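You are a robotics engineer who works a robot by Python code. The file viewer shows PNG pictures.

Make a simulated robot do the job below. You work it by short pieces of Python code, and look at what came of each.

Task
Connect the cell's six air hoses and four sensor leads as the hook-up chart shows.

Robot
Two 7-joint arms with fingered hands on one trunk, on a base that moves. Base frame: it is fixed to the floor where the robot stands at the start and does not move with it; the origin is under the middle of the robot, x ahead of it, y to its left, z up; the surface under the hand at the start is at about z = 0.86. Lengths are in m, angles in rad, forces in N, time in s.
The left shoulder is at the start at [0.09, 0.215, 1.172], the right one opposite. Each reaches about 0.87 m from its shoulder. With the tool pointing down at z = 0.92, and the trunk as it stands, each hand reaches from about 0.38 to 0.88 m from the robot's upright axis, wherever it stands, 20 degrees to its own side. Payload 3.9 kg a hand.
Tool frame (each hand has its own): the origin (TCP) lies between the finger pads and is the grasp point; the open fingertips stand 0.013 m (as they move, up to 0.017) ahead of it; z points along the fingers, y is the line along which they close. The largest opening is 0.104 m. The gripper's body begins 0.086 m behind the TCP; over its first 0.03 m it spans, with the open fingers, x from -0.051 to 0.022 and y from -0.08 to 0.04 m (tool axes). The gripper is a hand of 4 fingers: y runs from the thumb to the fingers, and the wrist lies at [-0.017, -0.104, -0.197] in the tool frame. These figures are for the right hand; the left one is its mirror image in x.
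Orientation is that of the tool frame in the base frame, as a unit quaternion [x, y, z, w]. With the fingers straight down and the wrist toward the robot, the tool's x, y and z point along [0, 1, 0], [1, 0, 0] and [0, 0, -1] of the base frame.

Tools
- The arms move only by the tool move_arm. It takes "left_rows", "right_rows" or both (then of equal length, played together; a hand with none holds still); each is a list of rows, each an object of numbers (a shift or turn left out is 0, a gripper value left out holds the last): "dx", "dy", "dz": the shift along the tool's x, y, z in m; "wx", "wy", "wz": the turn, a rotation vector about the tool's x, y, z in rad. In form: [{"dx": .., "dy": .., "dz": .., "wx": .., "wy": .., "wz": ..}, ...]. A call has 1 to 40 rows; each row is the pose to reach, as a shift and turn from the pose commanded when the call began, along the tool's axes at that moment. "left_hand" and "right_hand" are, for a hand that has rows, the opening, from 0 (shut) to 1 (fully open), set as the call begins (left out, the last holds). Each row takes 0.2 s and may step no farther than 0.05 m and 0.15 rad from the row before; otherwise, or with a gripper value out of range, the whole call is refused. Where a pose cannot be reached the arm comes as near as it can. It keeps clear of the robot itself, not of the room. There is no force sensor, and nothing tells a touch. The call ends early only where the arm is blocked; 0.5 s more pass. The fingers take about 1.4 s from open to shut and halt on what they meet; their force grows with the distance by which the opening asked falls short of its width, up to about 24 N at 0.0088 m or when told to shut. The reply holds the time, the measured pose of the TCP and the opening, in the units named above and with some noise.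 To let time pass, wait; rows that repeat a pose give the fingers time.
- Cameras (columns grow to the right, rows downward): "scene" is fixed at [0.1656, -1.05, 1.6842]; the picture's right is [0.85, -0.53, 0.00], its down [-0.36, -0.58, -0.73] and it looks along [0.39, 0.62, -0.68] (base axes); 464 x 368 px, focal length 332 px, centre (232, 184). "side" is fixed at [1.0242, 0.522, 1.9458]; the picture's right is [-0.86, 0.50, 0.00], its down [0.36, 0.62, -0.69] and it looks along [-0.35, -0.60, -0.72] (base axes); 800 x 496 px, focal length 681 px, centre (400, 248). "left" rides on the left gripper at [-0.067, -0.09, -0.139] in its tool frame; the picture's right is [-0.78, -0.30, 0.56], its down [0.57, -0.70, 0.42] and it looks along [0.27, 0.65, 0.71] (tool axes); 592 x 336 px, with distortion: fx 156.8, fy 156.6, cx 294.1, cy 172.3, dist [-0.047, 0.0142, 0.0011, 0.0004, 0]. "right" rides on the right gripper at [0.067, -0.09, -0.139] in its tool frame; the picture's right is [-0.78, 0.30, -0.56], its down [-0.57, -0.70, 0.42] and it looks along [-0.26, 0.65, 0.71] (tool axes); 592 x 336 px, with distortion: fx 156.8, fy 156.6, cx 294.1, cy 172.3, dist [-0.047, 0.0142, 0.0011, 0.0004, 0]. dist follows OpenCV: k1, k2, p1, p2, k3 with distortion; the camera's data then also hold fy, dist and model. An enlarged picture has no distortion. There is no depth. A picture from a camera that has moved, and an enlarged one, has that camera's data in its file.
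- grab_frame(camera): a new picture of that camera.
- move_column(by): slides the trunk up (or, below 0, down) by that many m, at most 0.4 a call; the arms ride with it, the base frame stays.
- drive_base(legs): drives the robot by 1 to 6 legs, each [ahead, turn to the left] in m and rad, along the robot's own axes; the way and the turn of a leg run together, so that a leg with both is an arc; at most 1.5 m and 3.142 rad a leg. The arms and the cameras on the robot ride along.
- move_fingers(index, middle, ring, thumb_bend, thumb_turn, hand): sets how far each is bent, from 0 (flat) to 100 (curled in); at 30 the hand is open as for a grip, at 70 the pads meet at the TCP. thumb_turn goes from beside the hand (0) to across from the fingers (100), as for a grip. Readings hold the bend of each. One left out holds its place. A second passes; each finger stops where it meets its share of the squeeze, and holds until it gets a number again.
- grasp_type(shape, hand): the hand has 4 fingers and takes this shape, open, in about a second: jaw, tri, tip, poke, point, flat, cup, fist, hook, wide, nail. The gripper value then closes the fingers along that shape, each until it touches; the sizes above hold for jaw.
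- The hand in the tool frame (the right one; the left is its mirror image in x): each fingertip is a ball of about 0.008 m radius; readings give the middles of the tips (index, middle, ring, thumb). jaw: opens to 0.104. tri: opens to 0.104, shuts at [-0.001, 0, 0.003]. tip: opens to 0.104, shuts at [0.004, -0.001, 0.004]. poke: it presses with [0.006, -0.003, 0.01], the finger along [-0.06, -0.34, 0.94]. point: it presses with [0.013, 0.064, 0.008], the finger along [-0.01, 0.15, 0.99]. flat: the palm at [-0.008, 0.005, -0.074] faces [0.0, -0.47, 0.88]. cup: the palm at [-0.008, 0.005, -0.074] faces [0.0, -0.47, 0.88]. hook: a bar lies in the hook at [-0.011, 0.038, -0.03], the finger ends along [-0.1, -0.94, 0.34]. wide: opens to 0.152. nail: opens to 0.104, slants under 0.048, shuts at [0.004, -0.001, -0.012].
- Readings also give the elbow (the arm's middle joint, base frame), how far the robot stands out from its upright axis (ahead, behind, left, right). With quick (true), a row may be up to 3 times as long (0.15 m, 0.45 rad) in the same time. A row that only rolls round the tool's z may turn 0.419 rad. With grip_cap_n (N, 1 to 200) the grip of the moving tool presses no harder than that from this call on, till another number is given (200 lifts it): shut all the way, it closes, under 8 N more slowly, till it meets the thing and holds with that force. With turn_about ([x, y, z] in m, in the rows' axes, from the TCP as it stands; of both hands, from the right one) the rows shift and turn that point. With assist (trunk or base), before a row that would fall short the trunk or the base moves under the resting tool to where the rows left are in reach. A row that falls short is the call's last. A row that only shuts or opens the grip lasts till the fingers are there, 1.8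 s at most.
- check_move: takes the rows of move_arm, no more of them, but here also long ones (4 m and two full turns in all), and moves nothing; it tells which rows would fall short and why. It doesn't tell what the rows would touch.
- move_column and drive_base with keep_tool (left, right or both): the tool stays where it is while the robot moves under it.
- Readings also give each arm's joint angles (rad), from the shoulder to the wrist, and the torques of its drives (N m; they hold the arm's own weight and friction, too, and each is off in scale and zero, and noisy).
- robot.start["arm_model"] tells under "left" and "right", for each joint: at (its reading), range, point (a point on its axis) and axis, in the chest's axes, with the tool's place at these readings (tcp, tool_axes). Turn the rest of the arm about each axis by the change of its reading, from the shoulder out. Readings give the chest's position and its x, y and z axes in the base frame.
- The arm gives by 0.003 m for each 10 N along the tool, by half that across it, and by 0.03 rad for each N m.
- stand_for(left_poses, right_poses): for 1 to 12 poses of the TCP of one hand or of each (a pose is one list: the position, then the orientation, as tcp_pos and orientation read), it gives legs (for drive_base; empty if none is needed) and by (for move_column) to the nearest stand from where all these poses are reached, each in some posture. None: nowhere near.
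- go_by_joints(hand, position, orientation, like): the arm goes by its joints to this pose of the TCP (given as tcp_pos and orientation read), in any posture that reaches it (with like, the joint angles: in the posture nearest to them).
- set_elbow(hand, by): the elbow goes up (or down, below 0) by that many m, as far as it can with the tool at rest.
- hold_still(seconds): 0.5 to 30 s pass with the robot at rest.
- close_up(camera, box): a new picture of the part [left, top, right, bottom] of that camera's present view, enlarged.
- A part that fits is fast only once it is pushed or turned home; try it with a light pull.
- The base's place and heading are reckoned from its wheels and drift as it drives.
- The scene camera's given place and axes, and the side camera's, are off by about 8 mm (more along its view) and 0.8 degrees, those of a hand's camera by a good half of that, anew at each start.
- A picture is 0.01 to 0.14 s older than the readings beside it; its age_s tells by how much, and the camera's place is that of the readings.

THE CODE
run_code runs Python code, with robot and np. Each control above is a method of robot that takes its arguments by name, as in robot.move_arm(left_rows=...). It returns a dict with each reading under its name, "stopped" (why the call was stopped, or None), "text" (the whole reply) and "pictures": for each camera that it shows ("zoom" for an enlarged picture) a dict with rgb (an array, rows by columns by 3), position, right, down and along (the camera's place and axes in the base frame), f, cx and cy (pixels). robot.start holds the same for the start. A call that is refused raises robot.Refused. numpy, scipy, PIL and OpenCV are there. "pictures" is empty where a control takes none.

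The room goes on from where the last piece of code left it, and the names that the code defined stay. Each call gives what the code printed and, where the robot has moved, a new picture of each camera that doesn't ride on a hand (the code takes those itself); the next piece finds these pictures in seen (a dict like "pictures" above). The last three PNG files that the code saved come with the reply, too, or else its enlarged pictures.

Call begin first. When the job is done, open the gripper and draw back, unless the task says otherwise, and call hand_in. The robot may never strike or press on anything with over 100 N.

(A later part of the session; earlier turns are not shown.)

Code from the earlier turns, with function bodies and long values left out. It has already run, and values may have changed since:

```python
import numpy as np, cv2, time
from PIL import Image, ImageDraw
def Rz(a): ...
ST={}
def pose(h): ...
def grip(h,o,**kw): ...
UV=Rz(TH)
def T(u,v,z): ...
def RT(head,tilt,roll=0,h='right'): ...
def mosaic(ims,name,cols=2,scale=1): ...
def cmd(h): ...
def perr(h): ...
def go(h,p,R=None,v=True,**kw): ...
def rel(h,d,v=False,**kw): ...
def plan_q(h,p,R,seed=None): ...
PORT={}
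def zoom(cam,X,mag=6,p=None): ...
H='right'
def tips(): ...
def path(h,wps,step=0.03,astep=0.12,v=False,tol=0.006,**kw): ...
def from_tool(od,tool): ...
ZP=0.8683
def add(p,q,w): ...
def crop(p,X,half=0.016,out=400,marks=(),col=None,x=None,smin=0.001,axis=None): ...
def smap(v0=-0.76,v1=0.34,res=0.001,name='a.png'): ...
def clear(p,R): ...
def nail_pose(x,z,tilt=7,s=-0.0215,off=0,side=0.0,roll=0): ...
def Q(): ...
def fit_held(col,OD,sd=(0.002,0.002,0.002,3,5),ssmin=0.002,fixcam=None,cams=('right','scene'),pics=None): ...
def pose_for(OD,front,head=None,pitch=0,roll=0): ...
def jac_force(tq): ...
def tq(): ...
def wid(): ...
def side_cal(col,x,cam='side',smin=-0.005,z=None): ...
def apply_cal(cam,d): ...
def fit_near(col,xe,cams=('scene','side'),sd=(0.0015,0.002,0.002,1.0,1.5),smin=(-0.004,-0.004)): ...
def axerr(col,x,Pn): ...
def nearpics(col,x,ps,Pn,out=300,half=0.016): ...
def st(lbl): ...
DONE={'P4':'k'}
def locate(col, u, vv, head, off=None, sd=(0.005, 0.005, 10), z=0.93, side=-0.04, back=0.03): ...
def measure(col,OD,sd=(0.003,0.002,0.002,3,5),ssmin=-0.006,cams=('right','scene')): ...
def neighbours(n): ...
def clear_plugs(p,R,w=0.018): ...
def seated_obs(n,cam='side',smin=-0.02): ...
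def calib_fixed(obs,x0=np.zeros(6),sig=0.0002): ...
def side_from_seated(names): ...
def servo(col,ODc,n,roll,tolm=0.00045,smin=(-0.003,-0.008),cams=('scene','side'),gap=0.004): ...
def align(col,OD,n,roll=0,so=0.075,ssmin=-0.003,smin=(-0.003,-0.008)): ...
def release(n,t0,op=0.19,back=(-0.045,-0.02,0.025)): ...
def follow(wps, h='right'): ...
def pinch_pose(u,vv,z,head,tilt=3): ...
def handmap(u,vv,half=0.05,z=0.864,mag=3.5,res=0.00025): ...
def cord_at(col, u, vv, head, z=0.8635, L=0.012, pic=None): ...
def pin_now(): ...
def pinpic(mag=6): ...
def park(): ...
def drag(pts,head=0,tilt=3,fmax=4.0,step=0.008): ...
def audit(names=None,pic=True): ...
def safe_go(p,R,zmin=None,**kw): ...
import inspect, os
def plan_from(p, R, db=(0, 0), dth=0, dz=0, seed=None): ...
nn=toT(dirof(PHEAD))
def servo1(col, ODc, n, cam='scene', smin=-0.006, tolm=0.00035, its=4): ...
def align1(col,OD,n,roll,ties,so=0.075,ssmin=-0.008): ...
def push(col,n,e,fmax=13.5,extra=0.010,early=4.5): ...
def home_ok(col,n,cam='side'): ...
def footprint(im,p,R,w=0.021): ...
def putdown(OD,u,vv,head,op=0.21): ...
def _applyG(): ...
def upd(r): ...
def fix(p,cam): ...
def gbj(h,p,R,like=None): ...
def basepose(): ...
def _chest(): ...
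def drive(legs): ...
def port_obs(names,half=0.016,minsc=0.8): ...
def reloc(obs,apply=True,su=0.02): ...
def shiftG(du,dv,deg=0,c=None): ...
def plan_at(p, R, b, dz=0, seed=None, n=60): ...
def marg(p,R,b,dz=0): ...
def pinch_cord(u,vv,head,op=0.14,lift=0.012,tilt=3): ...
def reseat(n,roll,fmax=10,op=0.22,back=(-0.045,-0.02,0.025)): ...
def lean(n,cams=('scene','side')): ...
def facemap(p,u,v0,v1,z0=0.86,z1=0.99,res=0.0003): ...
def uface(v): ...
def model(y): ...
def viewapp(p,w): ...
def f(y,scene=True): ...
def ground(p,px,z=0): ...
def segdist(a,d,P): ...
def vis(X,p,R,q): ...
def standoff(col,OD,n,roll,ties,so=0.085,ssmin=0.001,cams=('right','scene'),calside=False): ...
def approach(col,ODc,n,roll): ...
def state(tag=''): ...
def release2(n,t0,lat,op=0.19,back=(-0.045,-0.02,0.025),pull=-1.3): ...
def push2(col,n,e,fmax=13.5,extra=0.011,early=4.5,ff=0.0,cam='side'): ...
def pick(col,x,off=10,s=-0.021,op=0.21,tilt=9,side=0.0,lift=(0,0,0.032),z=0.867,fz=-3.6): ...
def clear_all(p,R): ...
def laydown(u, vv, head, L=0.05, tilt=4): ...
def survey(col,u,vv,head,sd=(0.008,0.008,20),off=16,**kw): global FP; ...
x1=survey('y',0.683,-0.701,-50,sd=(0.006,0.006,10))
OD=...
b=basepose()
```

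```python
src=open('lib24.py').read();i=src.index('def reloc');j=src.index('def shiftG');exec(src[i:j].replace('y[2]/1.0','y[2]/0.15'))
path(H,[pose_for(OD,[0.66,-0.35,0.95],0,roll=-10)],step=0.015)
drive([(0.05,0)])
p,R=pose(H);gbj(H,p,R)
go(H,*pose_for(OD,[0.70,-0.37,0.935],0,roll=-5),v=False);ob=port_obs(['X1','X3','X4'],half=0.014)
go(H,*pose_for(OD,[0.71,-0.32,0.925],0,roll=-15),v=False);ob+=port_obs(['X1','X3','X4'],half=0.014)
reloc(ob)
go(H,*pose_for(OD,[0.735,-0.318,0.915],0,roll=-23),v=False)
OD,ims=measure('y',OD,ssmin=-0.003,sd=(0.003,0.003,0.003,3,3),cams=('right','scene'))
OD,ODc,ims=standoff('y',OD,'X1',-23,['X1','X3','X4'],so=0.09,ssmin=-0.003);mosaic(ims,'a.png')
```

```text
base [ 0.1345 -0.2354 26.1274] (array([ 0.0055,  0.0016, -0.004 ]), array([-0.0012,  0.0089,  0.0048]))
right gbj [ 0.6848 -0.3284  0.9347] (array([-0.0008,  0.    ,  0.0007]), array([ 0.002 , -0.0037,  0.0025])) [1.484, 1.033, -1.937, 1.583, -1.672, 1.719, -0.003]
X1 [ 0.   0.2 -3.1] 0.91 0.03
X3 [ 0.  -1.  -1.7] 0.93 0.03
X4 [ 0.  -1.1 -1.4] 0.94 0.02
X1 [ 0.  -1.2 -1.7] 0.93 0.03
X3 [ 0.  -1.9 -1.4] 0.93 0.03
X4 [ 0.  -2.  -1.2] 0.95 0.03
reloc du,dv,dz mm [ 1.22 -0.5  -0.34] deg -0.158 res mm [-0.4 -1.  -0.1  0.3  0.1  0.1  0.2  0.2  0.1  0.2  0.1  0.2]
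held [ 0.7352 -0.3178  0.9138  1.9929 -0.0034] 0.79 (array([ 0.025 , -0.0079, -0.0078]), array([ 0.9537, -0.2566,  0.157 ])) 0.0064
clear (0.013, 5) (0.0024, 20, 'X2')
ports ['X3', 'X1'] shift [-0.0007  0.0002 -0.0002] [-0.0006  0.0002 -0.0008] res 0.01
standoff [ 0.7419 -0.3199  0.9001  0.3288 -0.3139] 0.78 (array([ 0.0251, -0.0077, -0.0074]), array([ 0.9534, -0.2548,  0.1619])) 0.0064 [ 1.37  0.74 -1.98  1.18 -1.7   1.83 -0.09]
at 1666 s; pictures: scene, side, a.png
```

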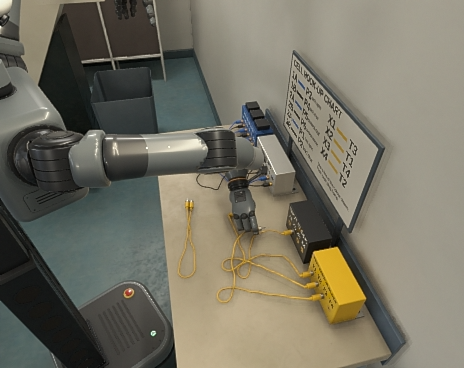

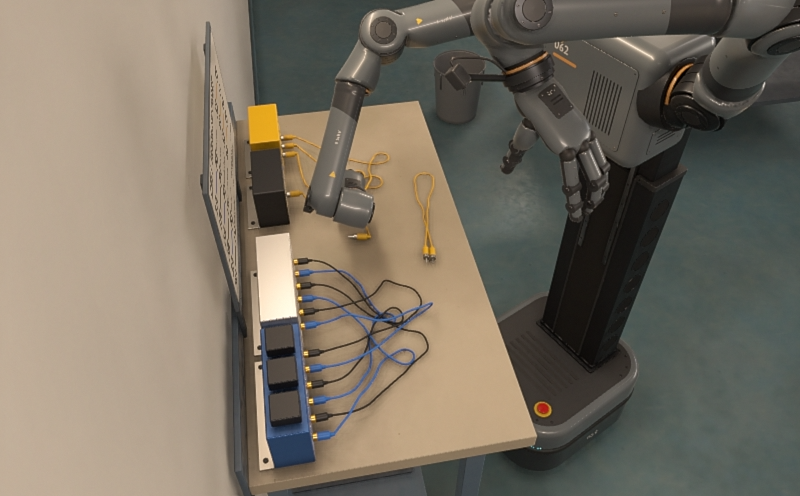

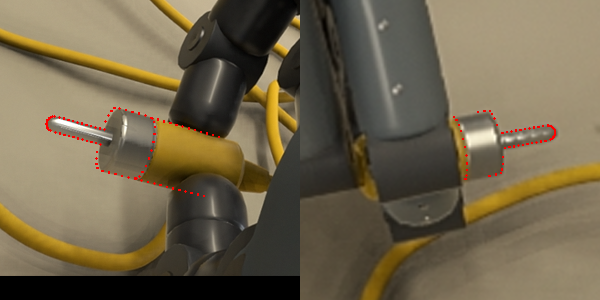

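```python
approach('y',ODc,'X1',-23)
ODc,e,i2=servo1('y',ODc,'X1','scene',smin=-0.003,tolm=0.0003)
x=from_tool(ODc,cmd(H));mosaic(i2+nearpics('y',x,[zoom('side',UV@PORT['X1'])],PORT['X1'])+nearpics('y',x,[zoom(H,UV@PORT['X1'])],PORT['X1'],half=0.03),'a.png',cols=5);print(Q(),wid())
```

```text
near1 0.42 [ 1.81 -1.63 -1.27] [-2.21 -1.65 -1.27]
near1 0.44 [-0.02  1.76  1.35] [-2.2   1.43  1.1 ]
near1 0.4 [0.11 0.34 0.26] [-2.09  0.63  0.48]
near1 0.41 [ 1.04 -0.17 -0.14] [-1.06 -0.06 -0.04]
[ 1.34  0.62 -1.98  0.81 -1.74  1.8  -0.34] 0.0065
at 1671 s; pictures: scene, side, a.png
```

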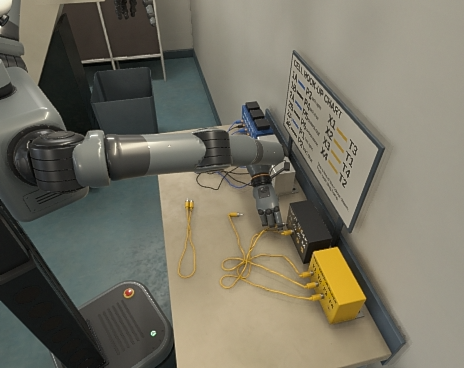

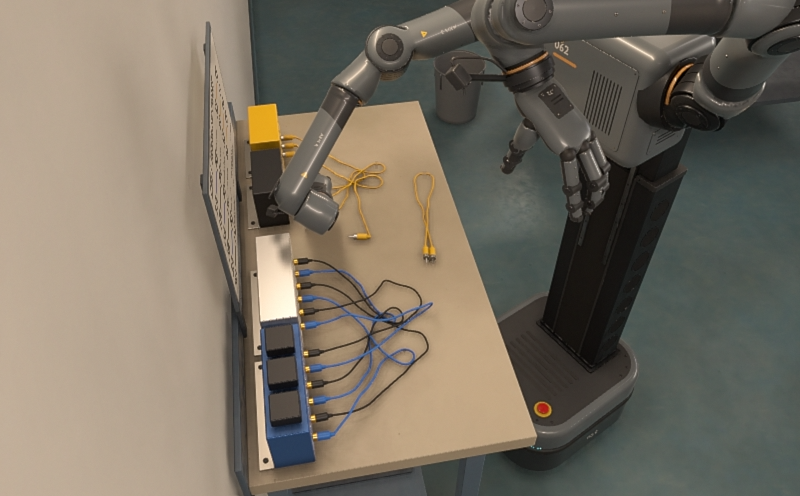

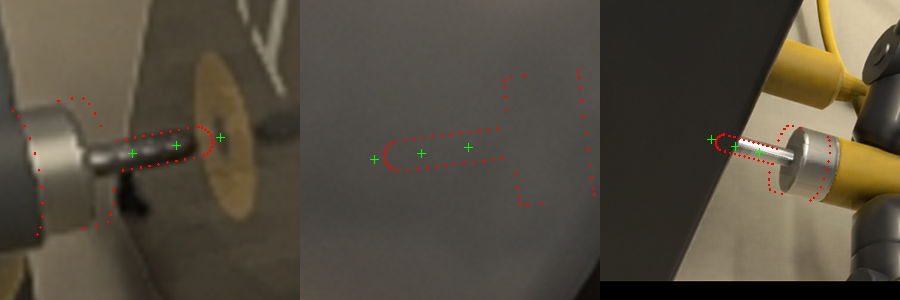

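```python
t0,lat=push2('y','X1',np.array([-0.0033,0,0]),ff=0.00008,cam='scene')
```

```text
push -1:0.2(0.0/0.0) 1:0.2(0.0/0.2) 3:0.9(0.0/0.8) 5:1.7(-0.2/-0.4) 7:2.7(-0.0/-0.1) 9:2.8(0.1/0.4) 11:4.4(-0.1/-0.3) 13:5.9(0.2/-0.2) 15:7.7(0.3/-0.6) 17:9.8(0.7/-0.5) 19:12.1(1.0/0.7) 21:10.3(1.0/0.6) 23:13.3(0.6/0.6) 24:14.6(0.7/2.3) F [14.6  0.5 -0.9] [-0.0063  0.0016 -0.0006] 0.0053
at 1679 s; pictures: scene, side, b.png
```

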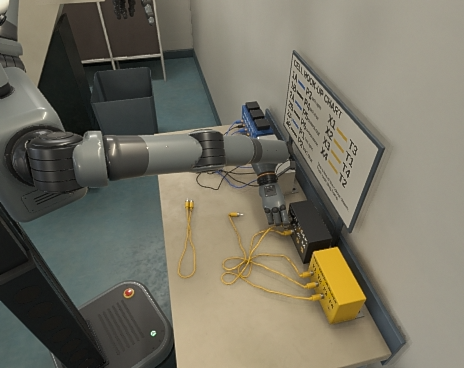

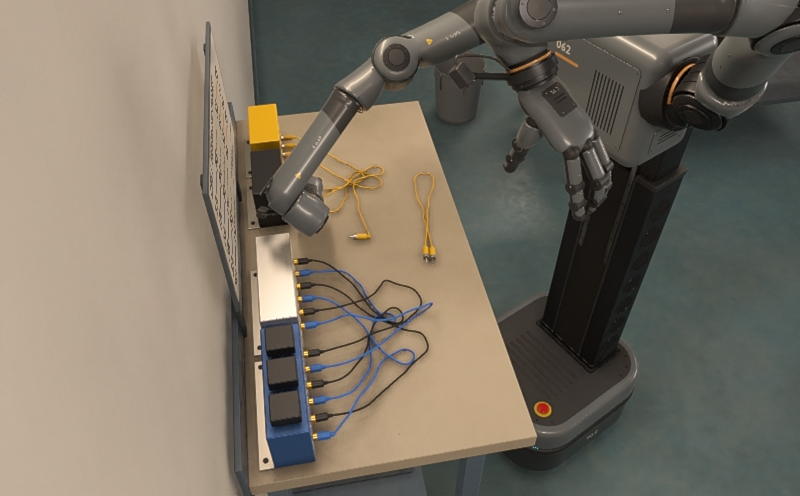

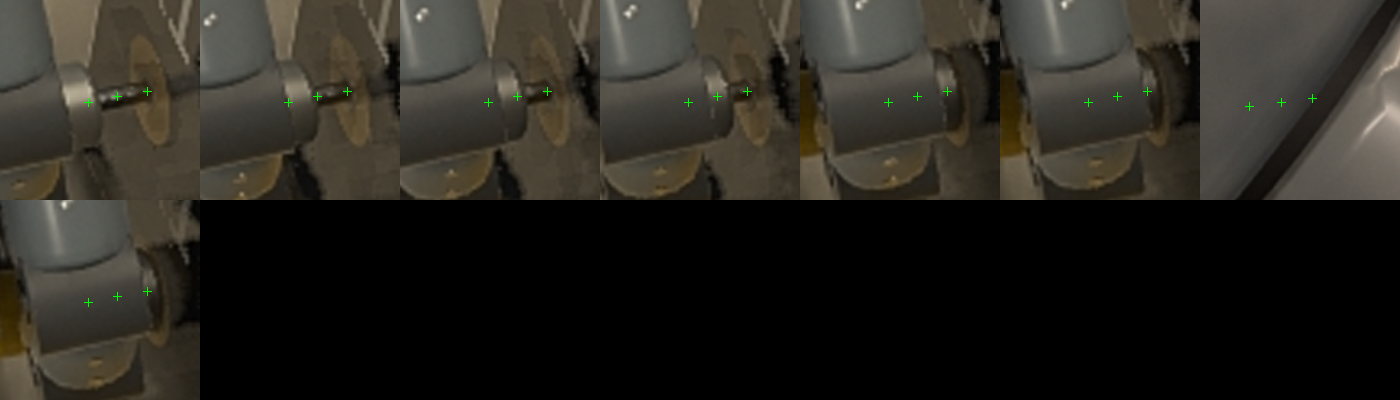

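```python
release2('X1',t0,lat,back=(-0.04,0.0,0.03));DONE['X1']='y'
path(H,[(T(0.68,-0.45,1.05),RT(-10,8)),(T(0.62,-0.70,1.08),RT(-20,8))])
audit(['X1','X2','T1','T2','T3']);os.replace('a.png','b.png');smap(-0.74,-0.02,0.00065)
```

```text
pull [[3.8, 0.3, -0.1], [-1.9, -1.4, -0.1]]
X1 [-0.25 -0.48  0.51] 0.69
X2 [-0.14 -0.14  0.15] 0.69
T1 [-0.01 -0.22  0.28] 0.66
T2 [ 0.02 -0.01  0.02] 0.67
T3 [ 0.09 -0.05  0.07] 0.66
at 1690 s; pictures: scene, side, c.png, b.png, a.png
```

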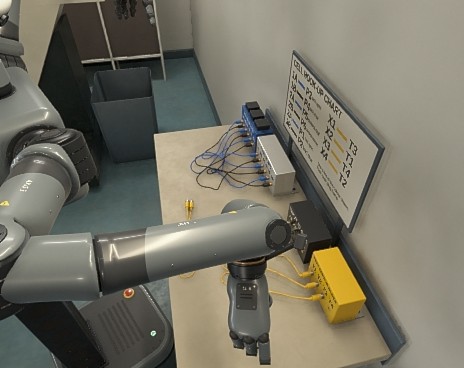

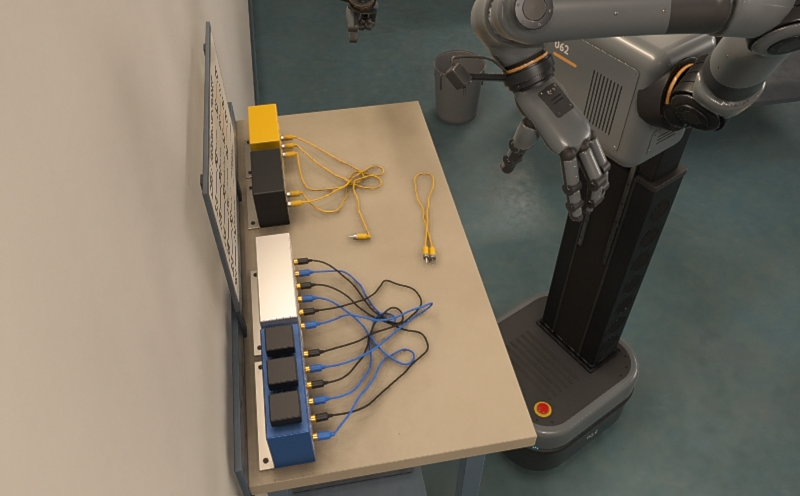

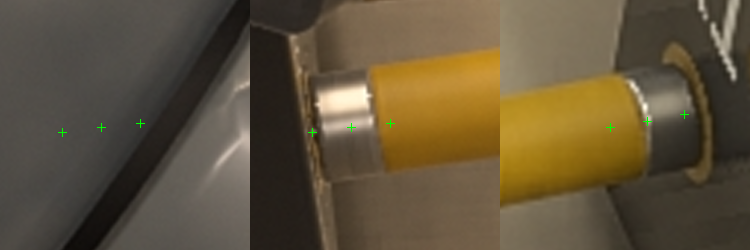

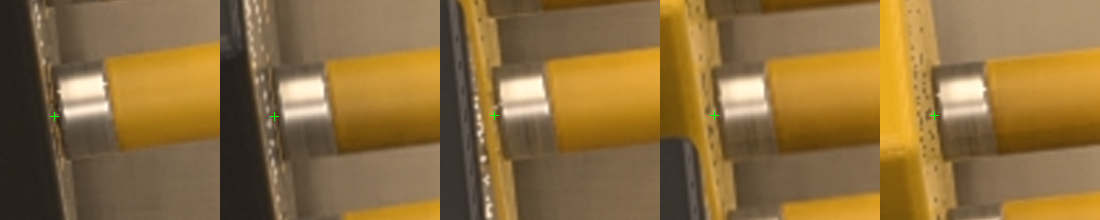

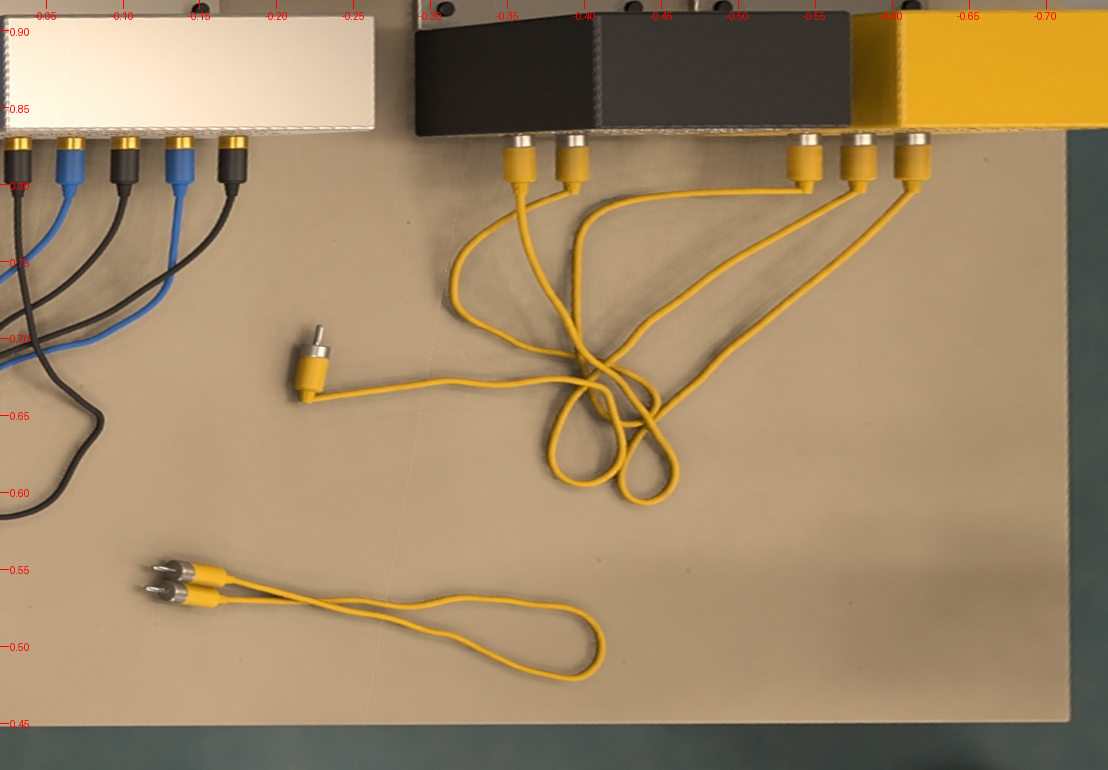

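```python
grip(H,0.14)
print([(hd,float(marg(*pinch_pose(0.532,-0.33,0.867,hd),basepose()))) for hd in (-90,-70,90)])
path(H,[(T(0.56,-0.45,1.02),RT(-70,6)),pinch_pose(0.53,-0.31,0.935,-88,5)],step=0.03)
c,sc,p=cord_at('y',0.531,-0.335,-92,z=0.863,L=0.009);print(c,sc)
FP=p;im0=footprint(Image.fromarray(p['rgb']),*pinch_pose(c[0],c[1],0.8665,-90),w=0.013)
pinch_cord(c[0],c[1],-90,op=0.125,tilt=4,lift=0.03)
drag([(0.54,-0.32,0.97),(0.55,-0.29,1.05),(0.56,-0.30,1.10)],head=-90,tilt=4,step=0.012,fmax=7)
mosaic([im0,zoom('side',T(0.55,-0.22,0.93),4)],'a.png');print(Q())
```

```text
[(-90, 0.69), (-70, 0.6), (90, -0.04)]
[ 0.5315 -0.335   0.863 ] 0.9885505648220286
Fz -3.423109577034231 [ 0.0009 -0.0001  0.0017]
width 0.0029 [ 0.0077  0.0061 -0.0117  0.0014 -0.0101 -0.0137]
width 0.0003 [ 0.0071  0.0039 -0.0104  0.0006 -0.0081 -0.0126]
(0.54, -0.32, 0.97) dF [1.4 0.4 2.2] err [ 1.  -0.4 -0.6] [ 1.38  1.46 -1.92  1.92 -1.01  1.31  0.9 ]
(0.55, -0.29, 1.05) dF [0.9 0.8 0.5] err [-0.1  1.7  1.8] [ 1.53  1.48 -1.85  1.94 -0.91  1.46  1.  ]
(0.56, -0.3, 1.1) dF [ 0.2 -0.2  0.7] err [1.  1.3 1.3] [ 1.59  1.56 -1.79  1.94 -0.87  1.59  1.  ]
[ 1.59  1.56 -1.79  1.94 -0.87  1.59  1.  ]
at 1706 s; pictures: scene, side, a.png
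```

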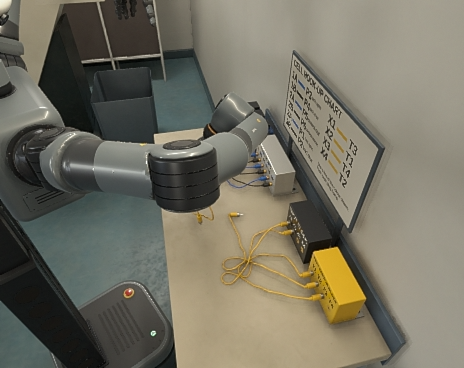

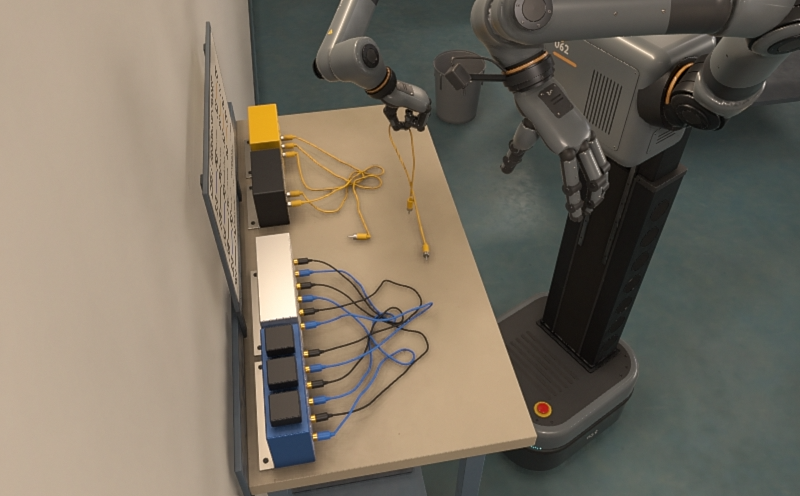

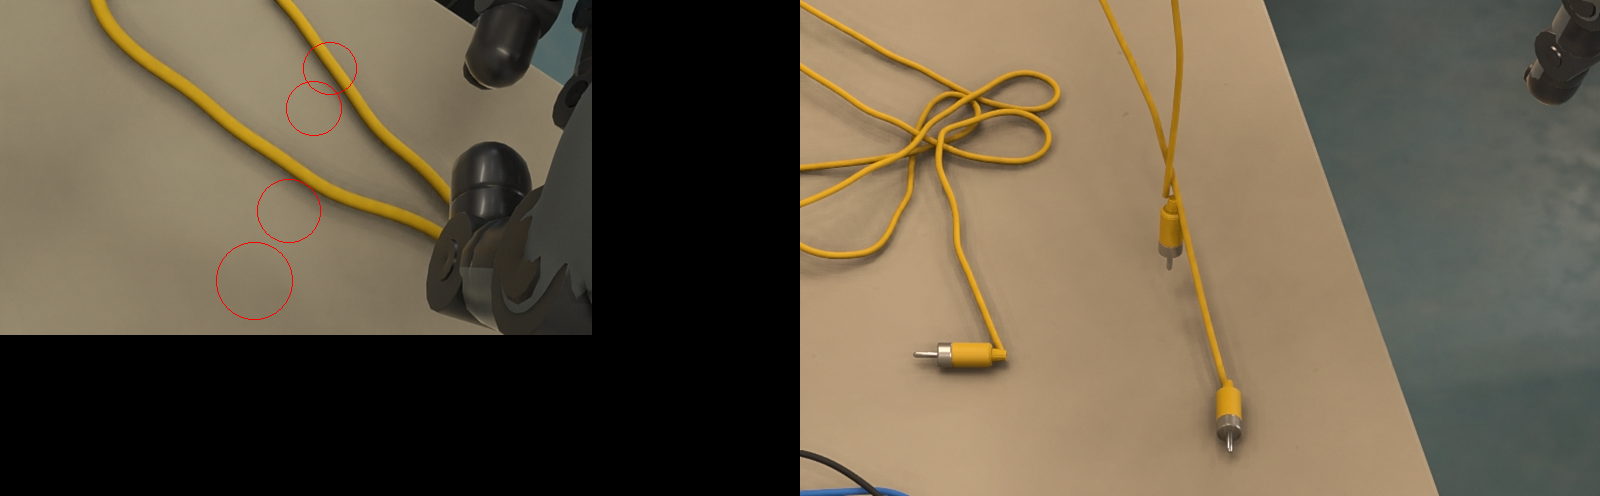

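```python
W=[((0.54,-0.40,1.10),-130),((0.53,-0.50,1.10),-165),((0.56,-0.60,1.10),-185),((0.56,-0.61,1.06),-185),((0.53,-0.60,1.0),-185),((0.51,-0.59,0.94),-185),((0.50,-0.585,0.885),-185)]
q=np.array(ST['right_joint angles'])
for pt,hd in W:
    q,e_,m,_=plan_q(H,*pinch_pose(*pt,hd,4),q);print(pt,hd,np.round(q,2),round(e_,4),round(m,2))
```

```text
(0.54, -0.4, 1.1) -130 [ 1.22  2.12 -1.6   2.12 -0.76  1.4   1.18] 0.0 0.4
(0.53, -0.5, 1.1) -165 [ 0.99  2.53 -1.7   2.12 -0.53  1.23  1.12] 0.0 0.04
(0.56, -0.6, 1.1) -185 [ 0.75  2.53 -1.73  1.88 -0.23  1.21  0.98] 0.0 0.03
(0.56, -0.61, 1.06) -185 [ 0.57  2.44 -1.72  1.87 -0.09  1.13  0.82] 0.0 0.12
(0.53, -0.6, 1.0) -185 [ 0.37  2.37 -1.71  1.97  0.07  0.97  0.6 ] 0.0 0.19
(0.51, -0.59, 0.94) -185 [ 0.2   2.24 -1.65  2.    0.23  0.83  0.41] 0.0 0.32
(0.5, -0.585, 0.885) -185 [ 0.05  2.08 -1.56  1.96  0.34  0.74  0.28] 0.0 0.48
at 1706 s; pictures: none, as the robot has not moved
```

```python
path(H,[pinch_pose(0.545,-0.40,1.10,-130,4),pinch_pose(0.545,-0.50,1.095,-160,4),pinch_pose(0.575,-0.595,1.095,-175,4)],step=0.012,astep=0.06);print(Q())
im0=zoom('side',T(0.56,-0.5,0.92),3.5)
path(H,[pinch_pose(0.575,-0.60,1.06,-180,4),pinch_pose(0.545,-0.595,1.0,-185,4),pinch_pose(0.52,-0.59,0.94,-185,4),pinch_pose(0.51,-0.585,0.885,-185,4)],step=0.012,astep=0.06);print(Q())
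mosaic([im0,zoom('side',T(0.56,-0.5,0.88),3.5)],'a.png')
```

```text
[ 1.46  2.48 -2.03  1.73 -0.68  1.44  1.19]
[ 0.92  2.1  -2.34  1.87  0.06  0.74  0.48]
at 1720 s; pictures: scene, side, a.png
```

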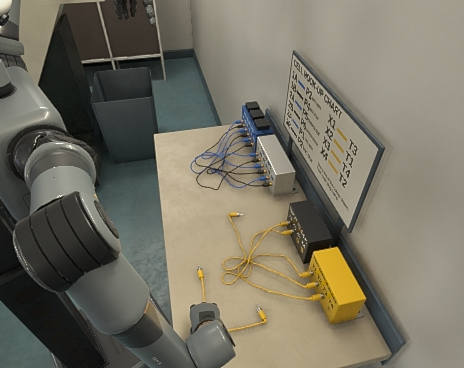

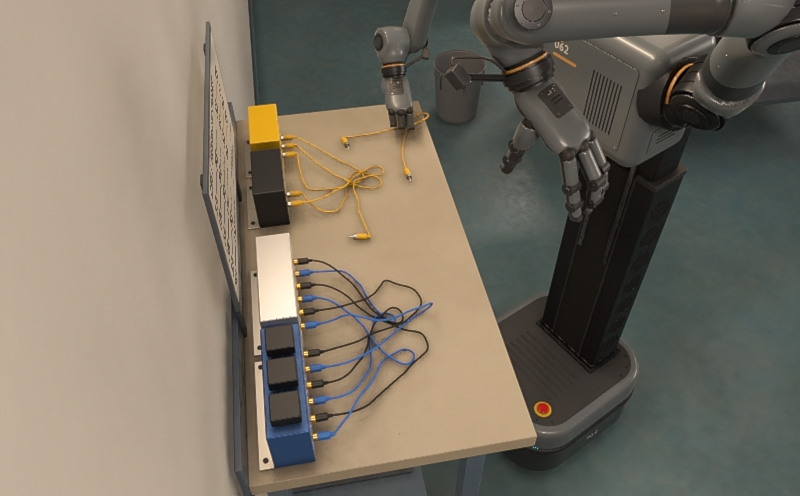

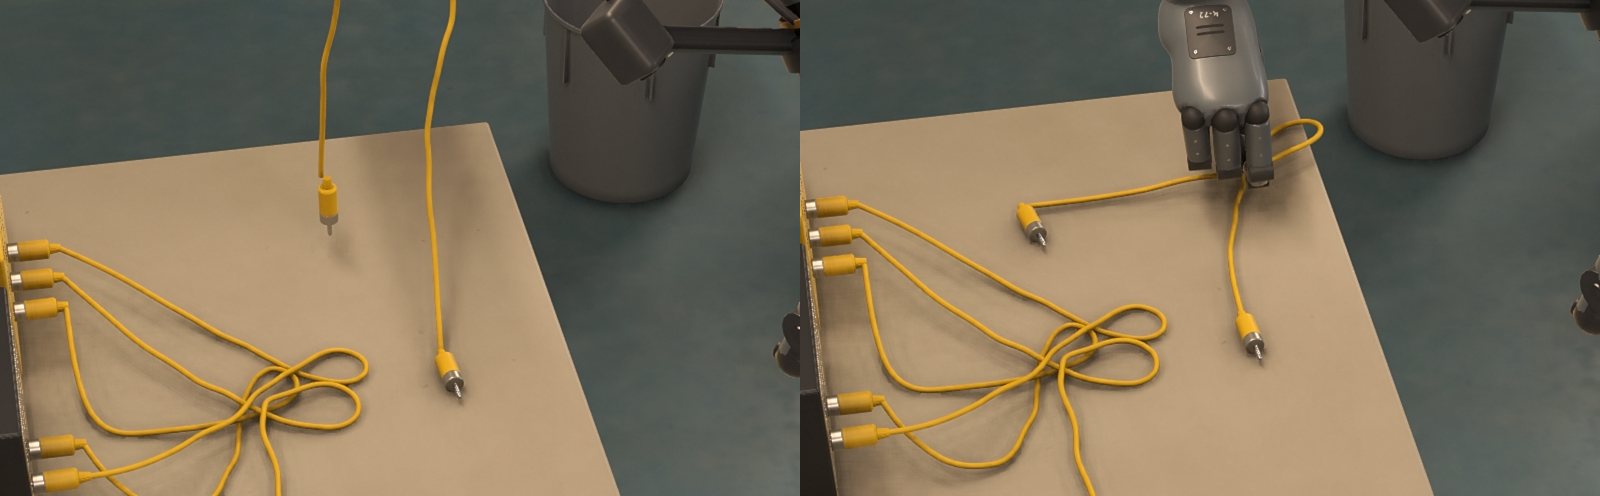

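```python
go(H,*pinch_pose(0.512,-0.585,0.874,-185,4),step=0.006,v=False)
grip(H,0.18,grip_cap_n=5);rel(H,[0,0,0.015],step=0.005);rel(H,[0,0,0.07])
path(H,[(T(0.58,-0.62,1.0),RT(-110,6)),(T(0.62,-0.70,1.08),RT(-20,8))],step=0.03);print(Q())
smap(-0.74,-0.15,0.0006)
```

```text
[ 0.81  2.43 -1.37  1.94 -1.67  1.34 -0.87]
at 1729 s; pictures: scene, side, a.png
```

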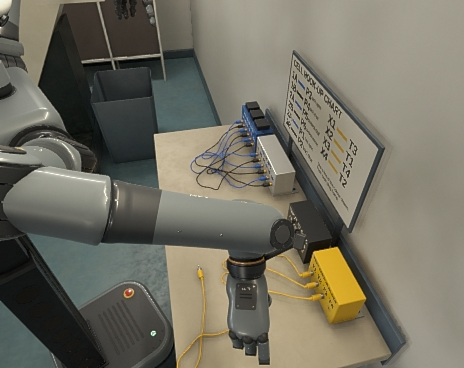

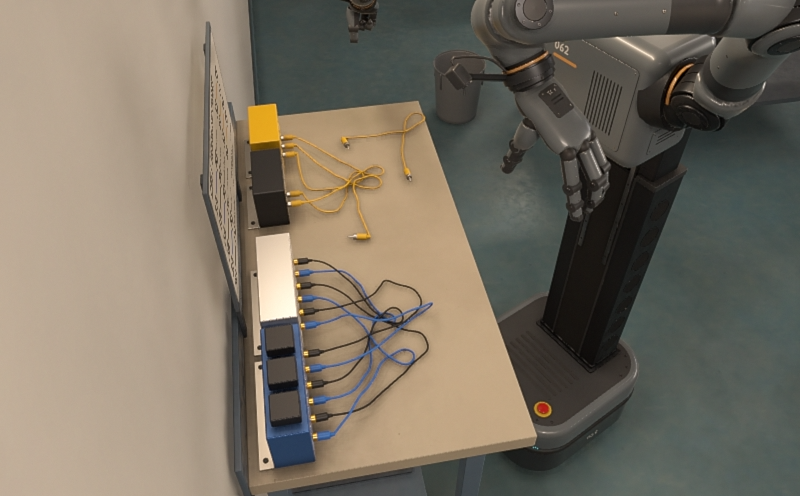

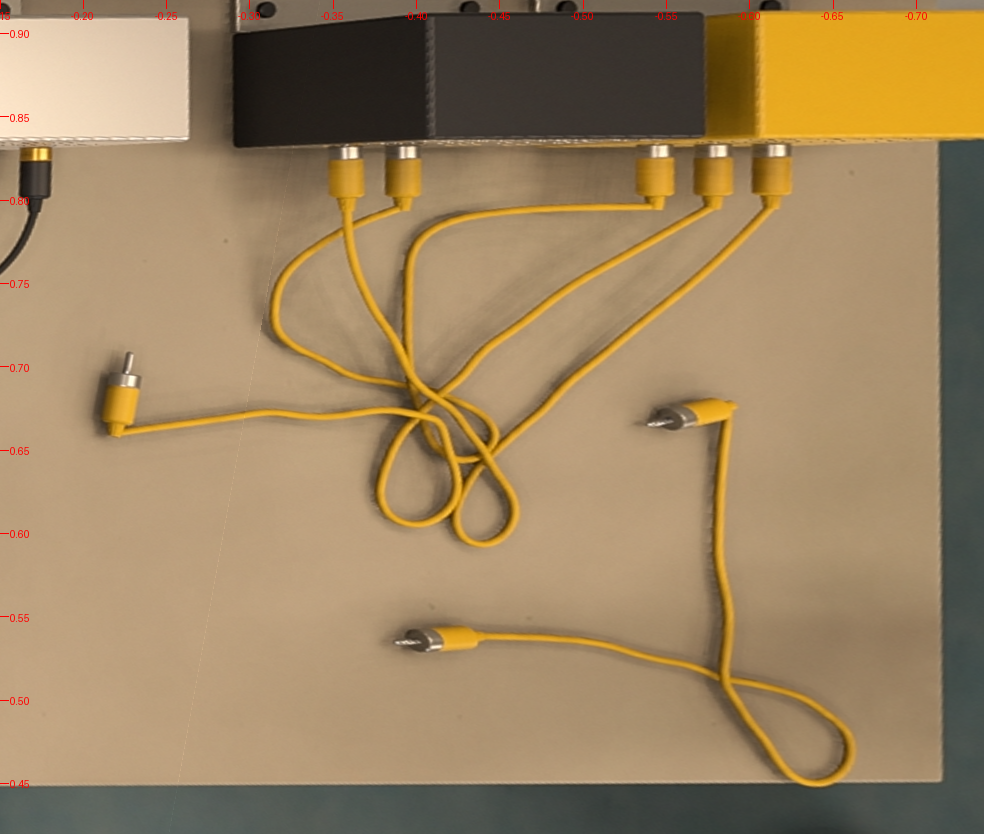

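```python
for x in ([0.67,-0.548,ZP,105,0],[0.536,-0.398,ZP,92,0]):
    for route in ((-20,20,50,80),(-60,-110,-160,-200,-230)):
        q=np.array(ST['right_joint angles']);mm=9
        for hd in route:
            q,e_,m,_=plan_q(H,*nail_pose([x[0],x[1],ZP,hd,0],0.92,off=16,tilt=9),q);mm=min(mm,m if e_<0.001 else -e_)
        q,e_,m,_=plan_q(H,*nail_pose(x,0.867,off=16,tilt=9),q);print(x[:2],route[-1],np.round(q,2),round(e_,4),round(m,2),round(mm,2))
```

```text
[0.67, -0.548] 80 [ 0.6   1.92 -1.59  1.69 -2.68 -0.24 -1.67] 0.0 0.19 0.25
[0.67, -0.548] -230 [ 0.28  1.95 -1.39  1.97  1.72  0.23  0.17] 0.0 0.54 0.41
[0.536, -0.398] 80 [-0.61  1.91 -0.34  2.45 -2.86  0.72 -0.94] 0.0995 0.0 -0.09
[0.536, -0.398] -230 [ 0.34  1.9  -1.74  2.31 -0.8  -0.71  2.7 ] 0.0 0.21 -0.06
at 1729 s; pictures: none, as the robot has not moved
```

```python
grip(H,0.14)
path(H,[(T(0.62,-0.62,1.0),RT(-5,6)),pinch_pose(0.615,-0.60,0.93,0,5)],step=0.03)
c,sc,p=cord_at('y',0.638,-0.584,-3,z=0.863,L=0.009);print(c,sc)
pinch_cord(c[0],c[1],-3,op=0.125,tilt=4,lift=0.02)
drag([(0.65,-0.595,0.94)],head=-3,tilt=4,step=0.012,fmax=6)
u_,v_=laydown(0.63,-0.605,-3,L=0.037)
x1=survey('y',u_,v_,-3,sd=(0.012,0.012,25))
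```

```text
[ 0.6379 -0.5862  0.863 ] 0.9857895689852096
Fz -2.4259608405212365 [-0.0001  0.0008  0.0012]
width 0.0022 [ 0.0078  0.0065 -0.0122  0.0009 -0.0099 -0.0142]
width 0.0001 [ 0.007   0.0039 -0.0115  0.0002 -0.0088 -0.013 ]
(0.65, -0.595, 0.94) dF [0.2 0.2 0.7] err [-0.4  1.  -0.3] [ 0.66  1.95 -1.32  1.95 -1.98  1.28 -0.61]
located [ 0.7091 -0.5996  0.8683 -8.5648  0.    ] 0.9 [ 0.57  1.97 -1.31  1.93 -2.07  1.16 -0.48]
(0.0861, 17) (0.106, 8, 'T3') 0.75
at 1749 s; pictures: scene, side, a.png
```

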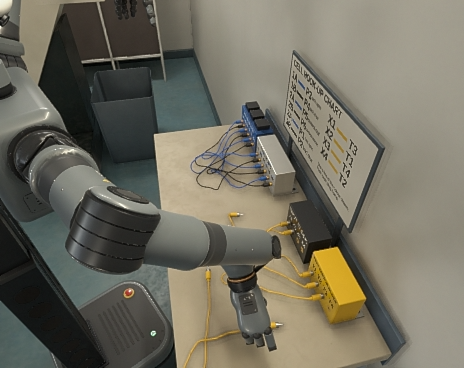

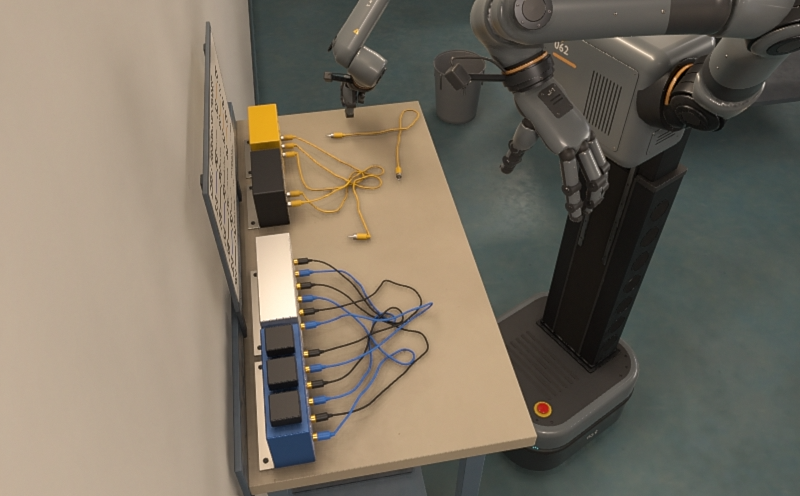

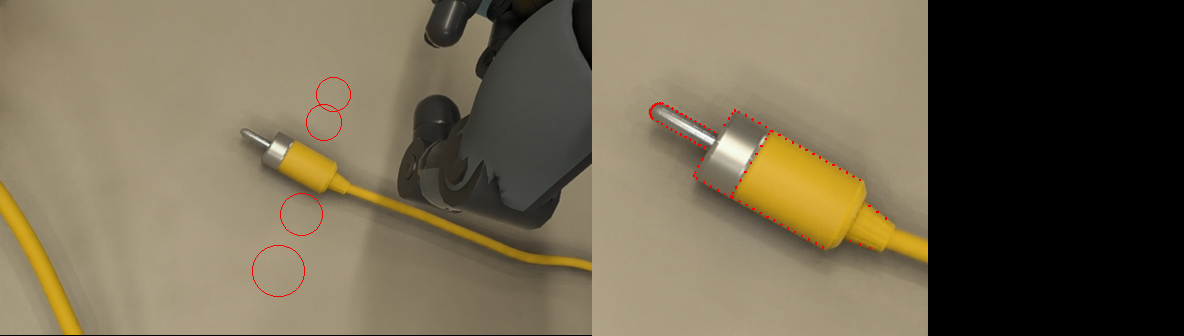

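```python
OD=pick('y',x1,off=16,s=-0.021);print(tips().ravel())
if OD is not None:
    OD0=OD
    path(H,[pose_for(OD0,[0.725,-0.60,0.925],0,roll=-10)],step=0.012,astep=0.08)
    OD,ims=measure('y',OD0,ssmin=0.001,sd=(0.003,0.003,0.003,6,5),cams=('right','scene','side'));mosaic(ims,'b.png',cols=4);print(Q())
    ca,cp=clear(*pose_for(OD,PORT['T4'],roll=25)),clear_plugs(*pose_for(OD,PORT['T4'],roll=25));print(ca,cp)
    if ca[0]>0.003 and wid()>0.006:
        go(H,*pose_for(OD,PORT['T4']-0.085*nn+[0,0,0.012],roll=25),step=0.012,astep=0.08,v=False)
        OD,ODc,ims=standoff('y',OD,'T4',25,['T4'],so=0.08,cams=('right','side'))
        approach('y',ODc,'T4',25)
        ODc,e,i2=servo1('y',ODc,'T4','side',smin=-0.006,tolm=0.0003)
        x=from_tool(ODc,cmd(H));mosaic(ims+i2+nearpics('y',x,[zoom('scene',UV@PORT['T4'])],PORT['T4'])+nearpics('y',x,[zoom(H,UV@PORT['T4'])],PORT['T4'],half=0.03),'a.png',cols=5)
```

```text
pick: k 3 Fz -5.5 err [1.1 0.5 3. ] widths 0.012 0.0094 0.0072
[ 0.0087  0.0086 -0.0119  0.0005 -0.0146 -0.0131]
held [ 0.7251 -0.5987  0.9249 -1.1114 -2.7302] 0.68 (array([ 0.0244, -0.0077, -0.0086]), array([ 0.9521, -0.2499,  0.1764])) 0.0071
[ 0.66  1.67 -1.23  1.68 -2.08  1.57 -0.45]
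(0.0063, 9) (0.004, 22, 'T3')
clear (0.0063, 9) (0.004, 22, 'T3')
ports ['T4'] shift [-0.0005  0.0011 -0.0002] [-0.0002  0.0002  0.0016] res 0.01
standoff [ 0.7539 -0.5987  0.8999  0.2244 -0.3535] 0.79 (array([ 0.0241, -0.0076, -0.0083]), array([ 0.9532, -0.2441,  0.1784])) 0.0064 [ 0.5   1.82 -1.25  1.48 -1.42  0.93 -0.97]
near1 0.77 [-0.41 -0.42  0.57] [-4.41 -0.41  0.57]
near1 0.77 [-0.31 -0.36  0.49] [-4.73 -0.44  0.6 ]
near1 0.77 [ 0.33 -0.05  0.07] [-4.39 -0.14  0.19]
at 1768 s; pictures: scene, side, b.png, a.png
```

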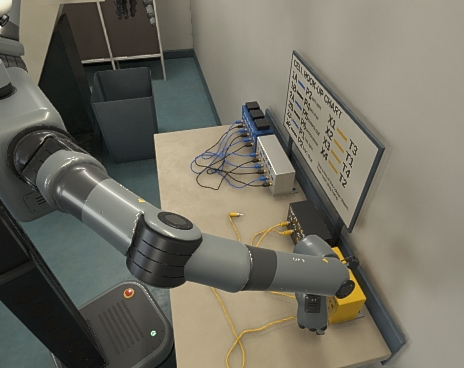

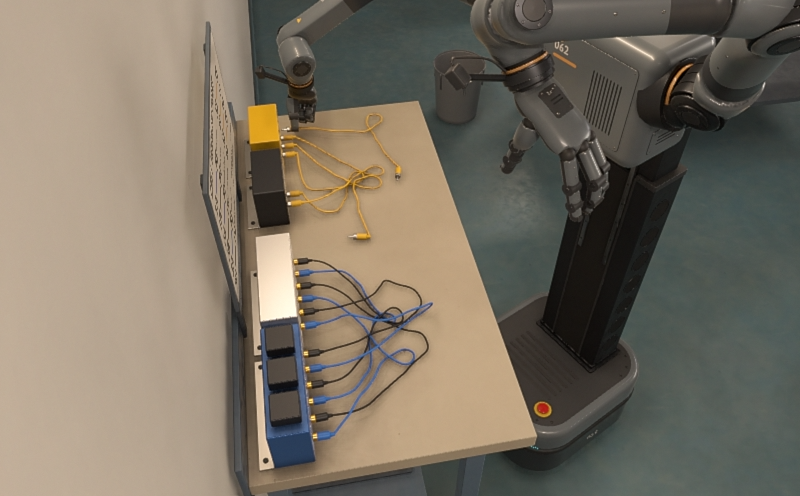

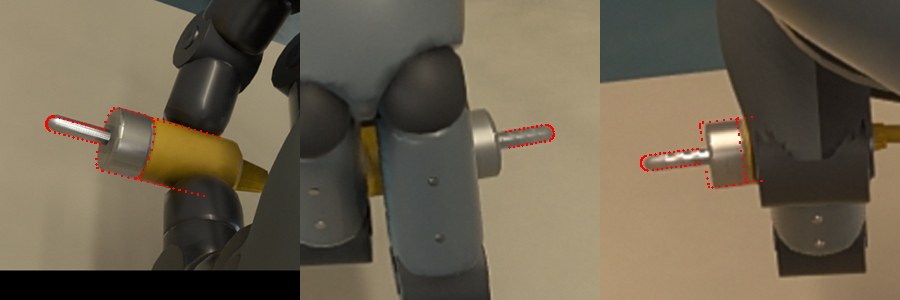

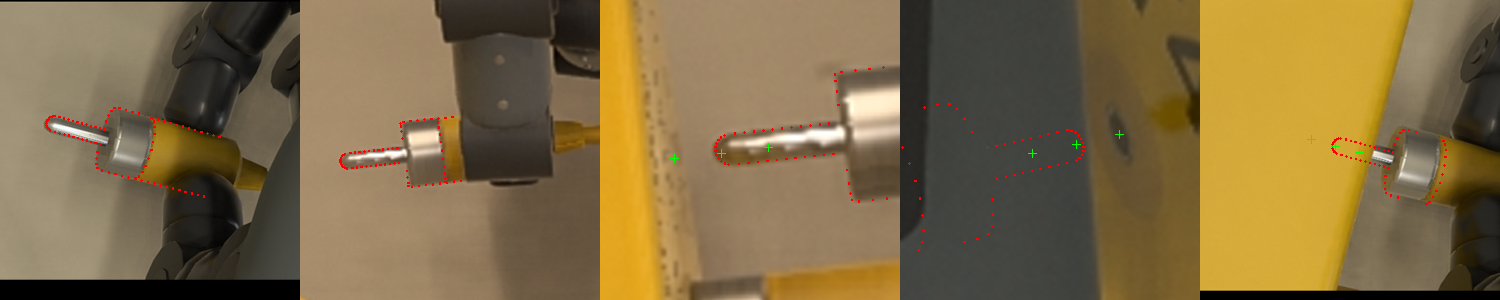

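```python
t0,lat=push2('y','T4',e,ff=0.00022,cam='side',extra=0.012)
```

```text
push -2:-0.6(0.0/0.0) -0:-0.5(0.0/0.0) 2:-0.1(0.0/-0.4) 4:1.6(0.3/-0.1) 6:2.8(0.7/-0.0) 8:2.2(1.0/-1.3) 10:2.6(1.3/0.2) 12:4.6(1.3/-0.4) 14:6.3(1.9/-0.5) 16:8.3(2.4/1.6) 18:10.5(2.3/0.3) 20:7.8(2.7/-0.1) 22:10.8(2.1/-0.3) 24:14.0(2.9/-0.0) F [14.   1.8 -1.4] [-0.0083 -0.0029  0.0011] 0.0065
at 1775 s; pictures: scene, side, b.png
```

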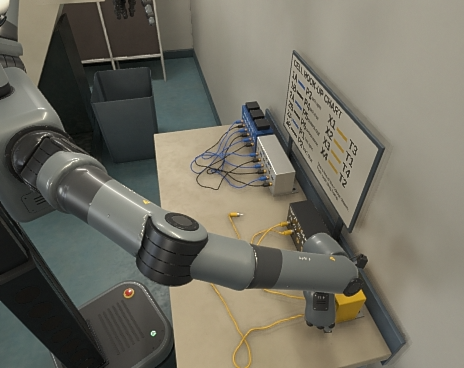

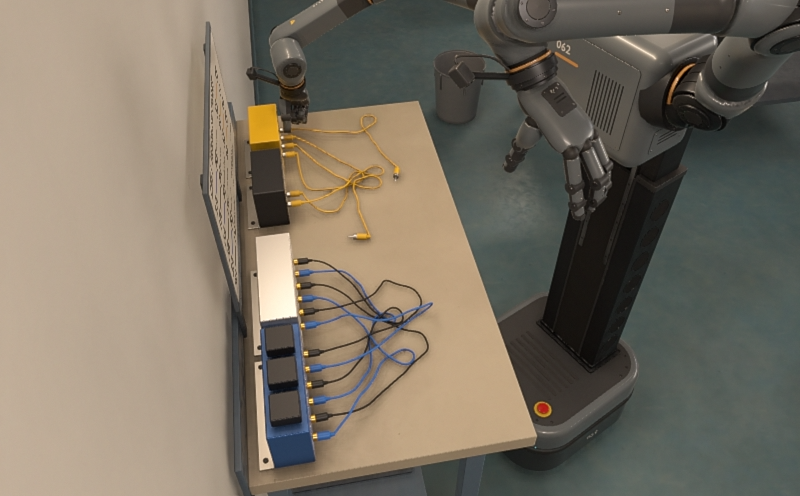

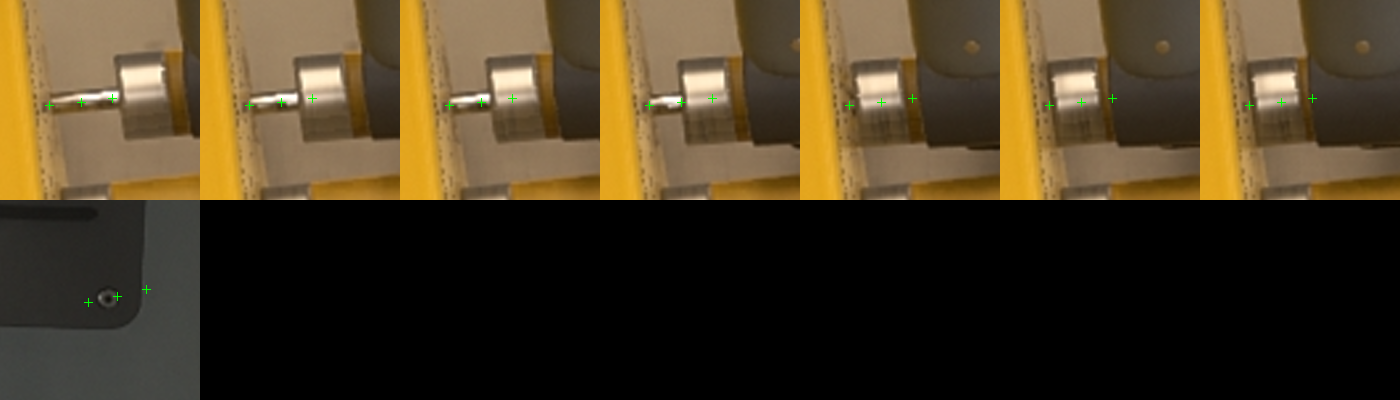

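```python
release2('T4',t0,lat,back=(-0.04,-0.015,0.03));DONE['T4']='y'
path(H,[(T(0.68,-0.68,1.03),RT(-10,8)),(T(0.64,-0.74,1.08),RT(-20,8))])
audit(['T1','T2','T3','T4']);os.replace('a.png','b.png');smap(-0.74,-0.15,0.0006)
```

```text
pull [[5.5, 2.1, -0.3], [2.7, 2.2, -0.9], [1.1, 1.7, -0.8], [-1.0, 2.1, -1.1], [-4.3, 2.3, -0.2]]
T1 [-0.02 -0.22  0.27] 0.66
T2 [ 0.02 -0.    0.01] 0.68
T3 [ 0.14 -0.05  0.07] 0.65
T4 [-0.04  0.07 -0.1 ] 0.65
at 1785 s; pictures: scene, side, c.png, b.png, a.png
```

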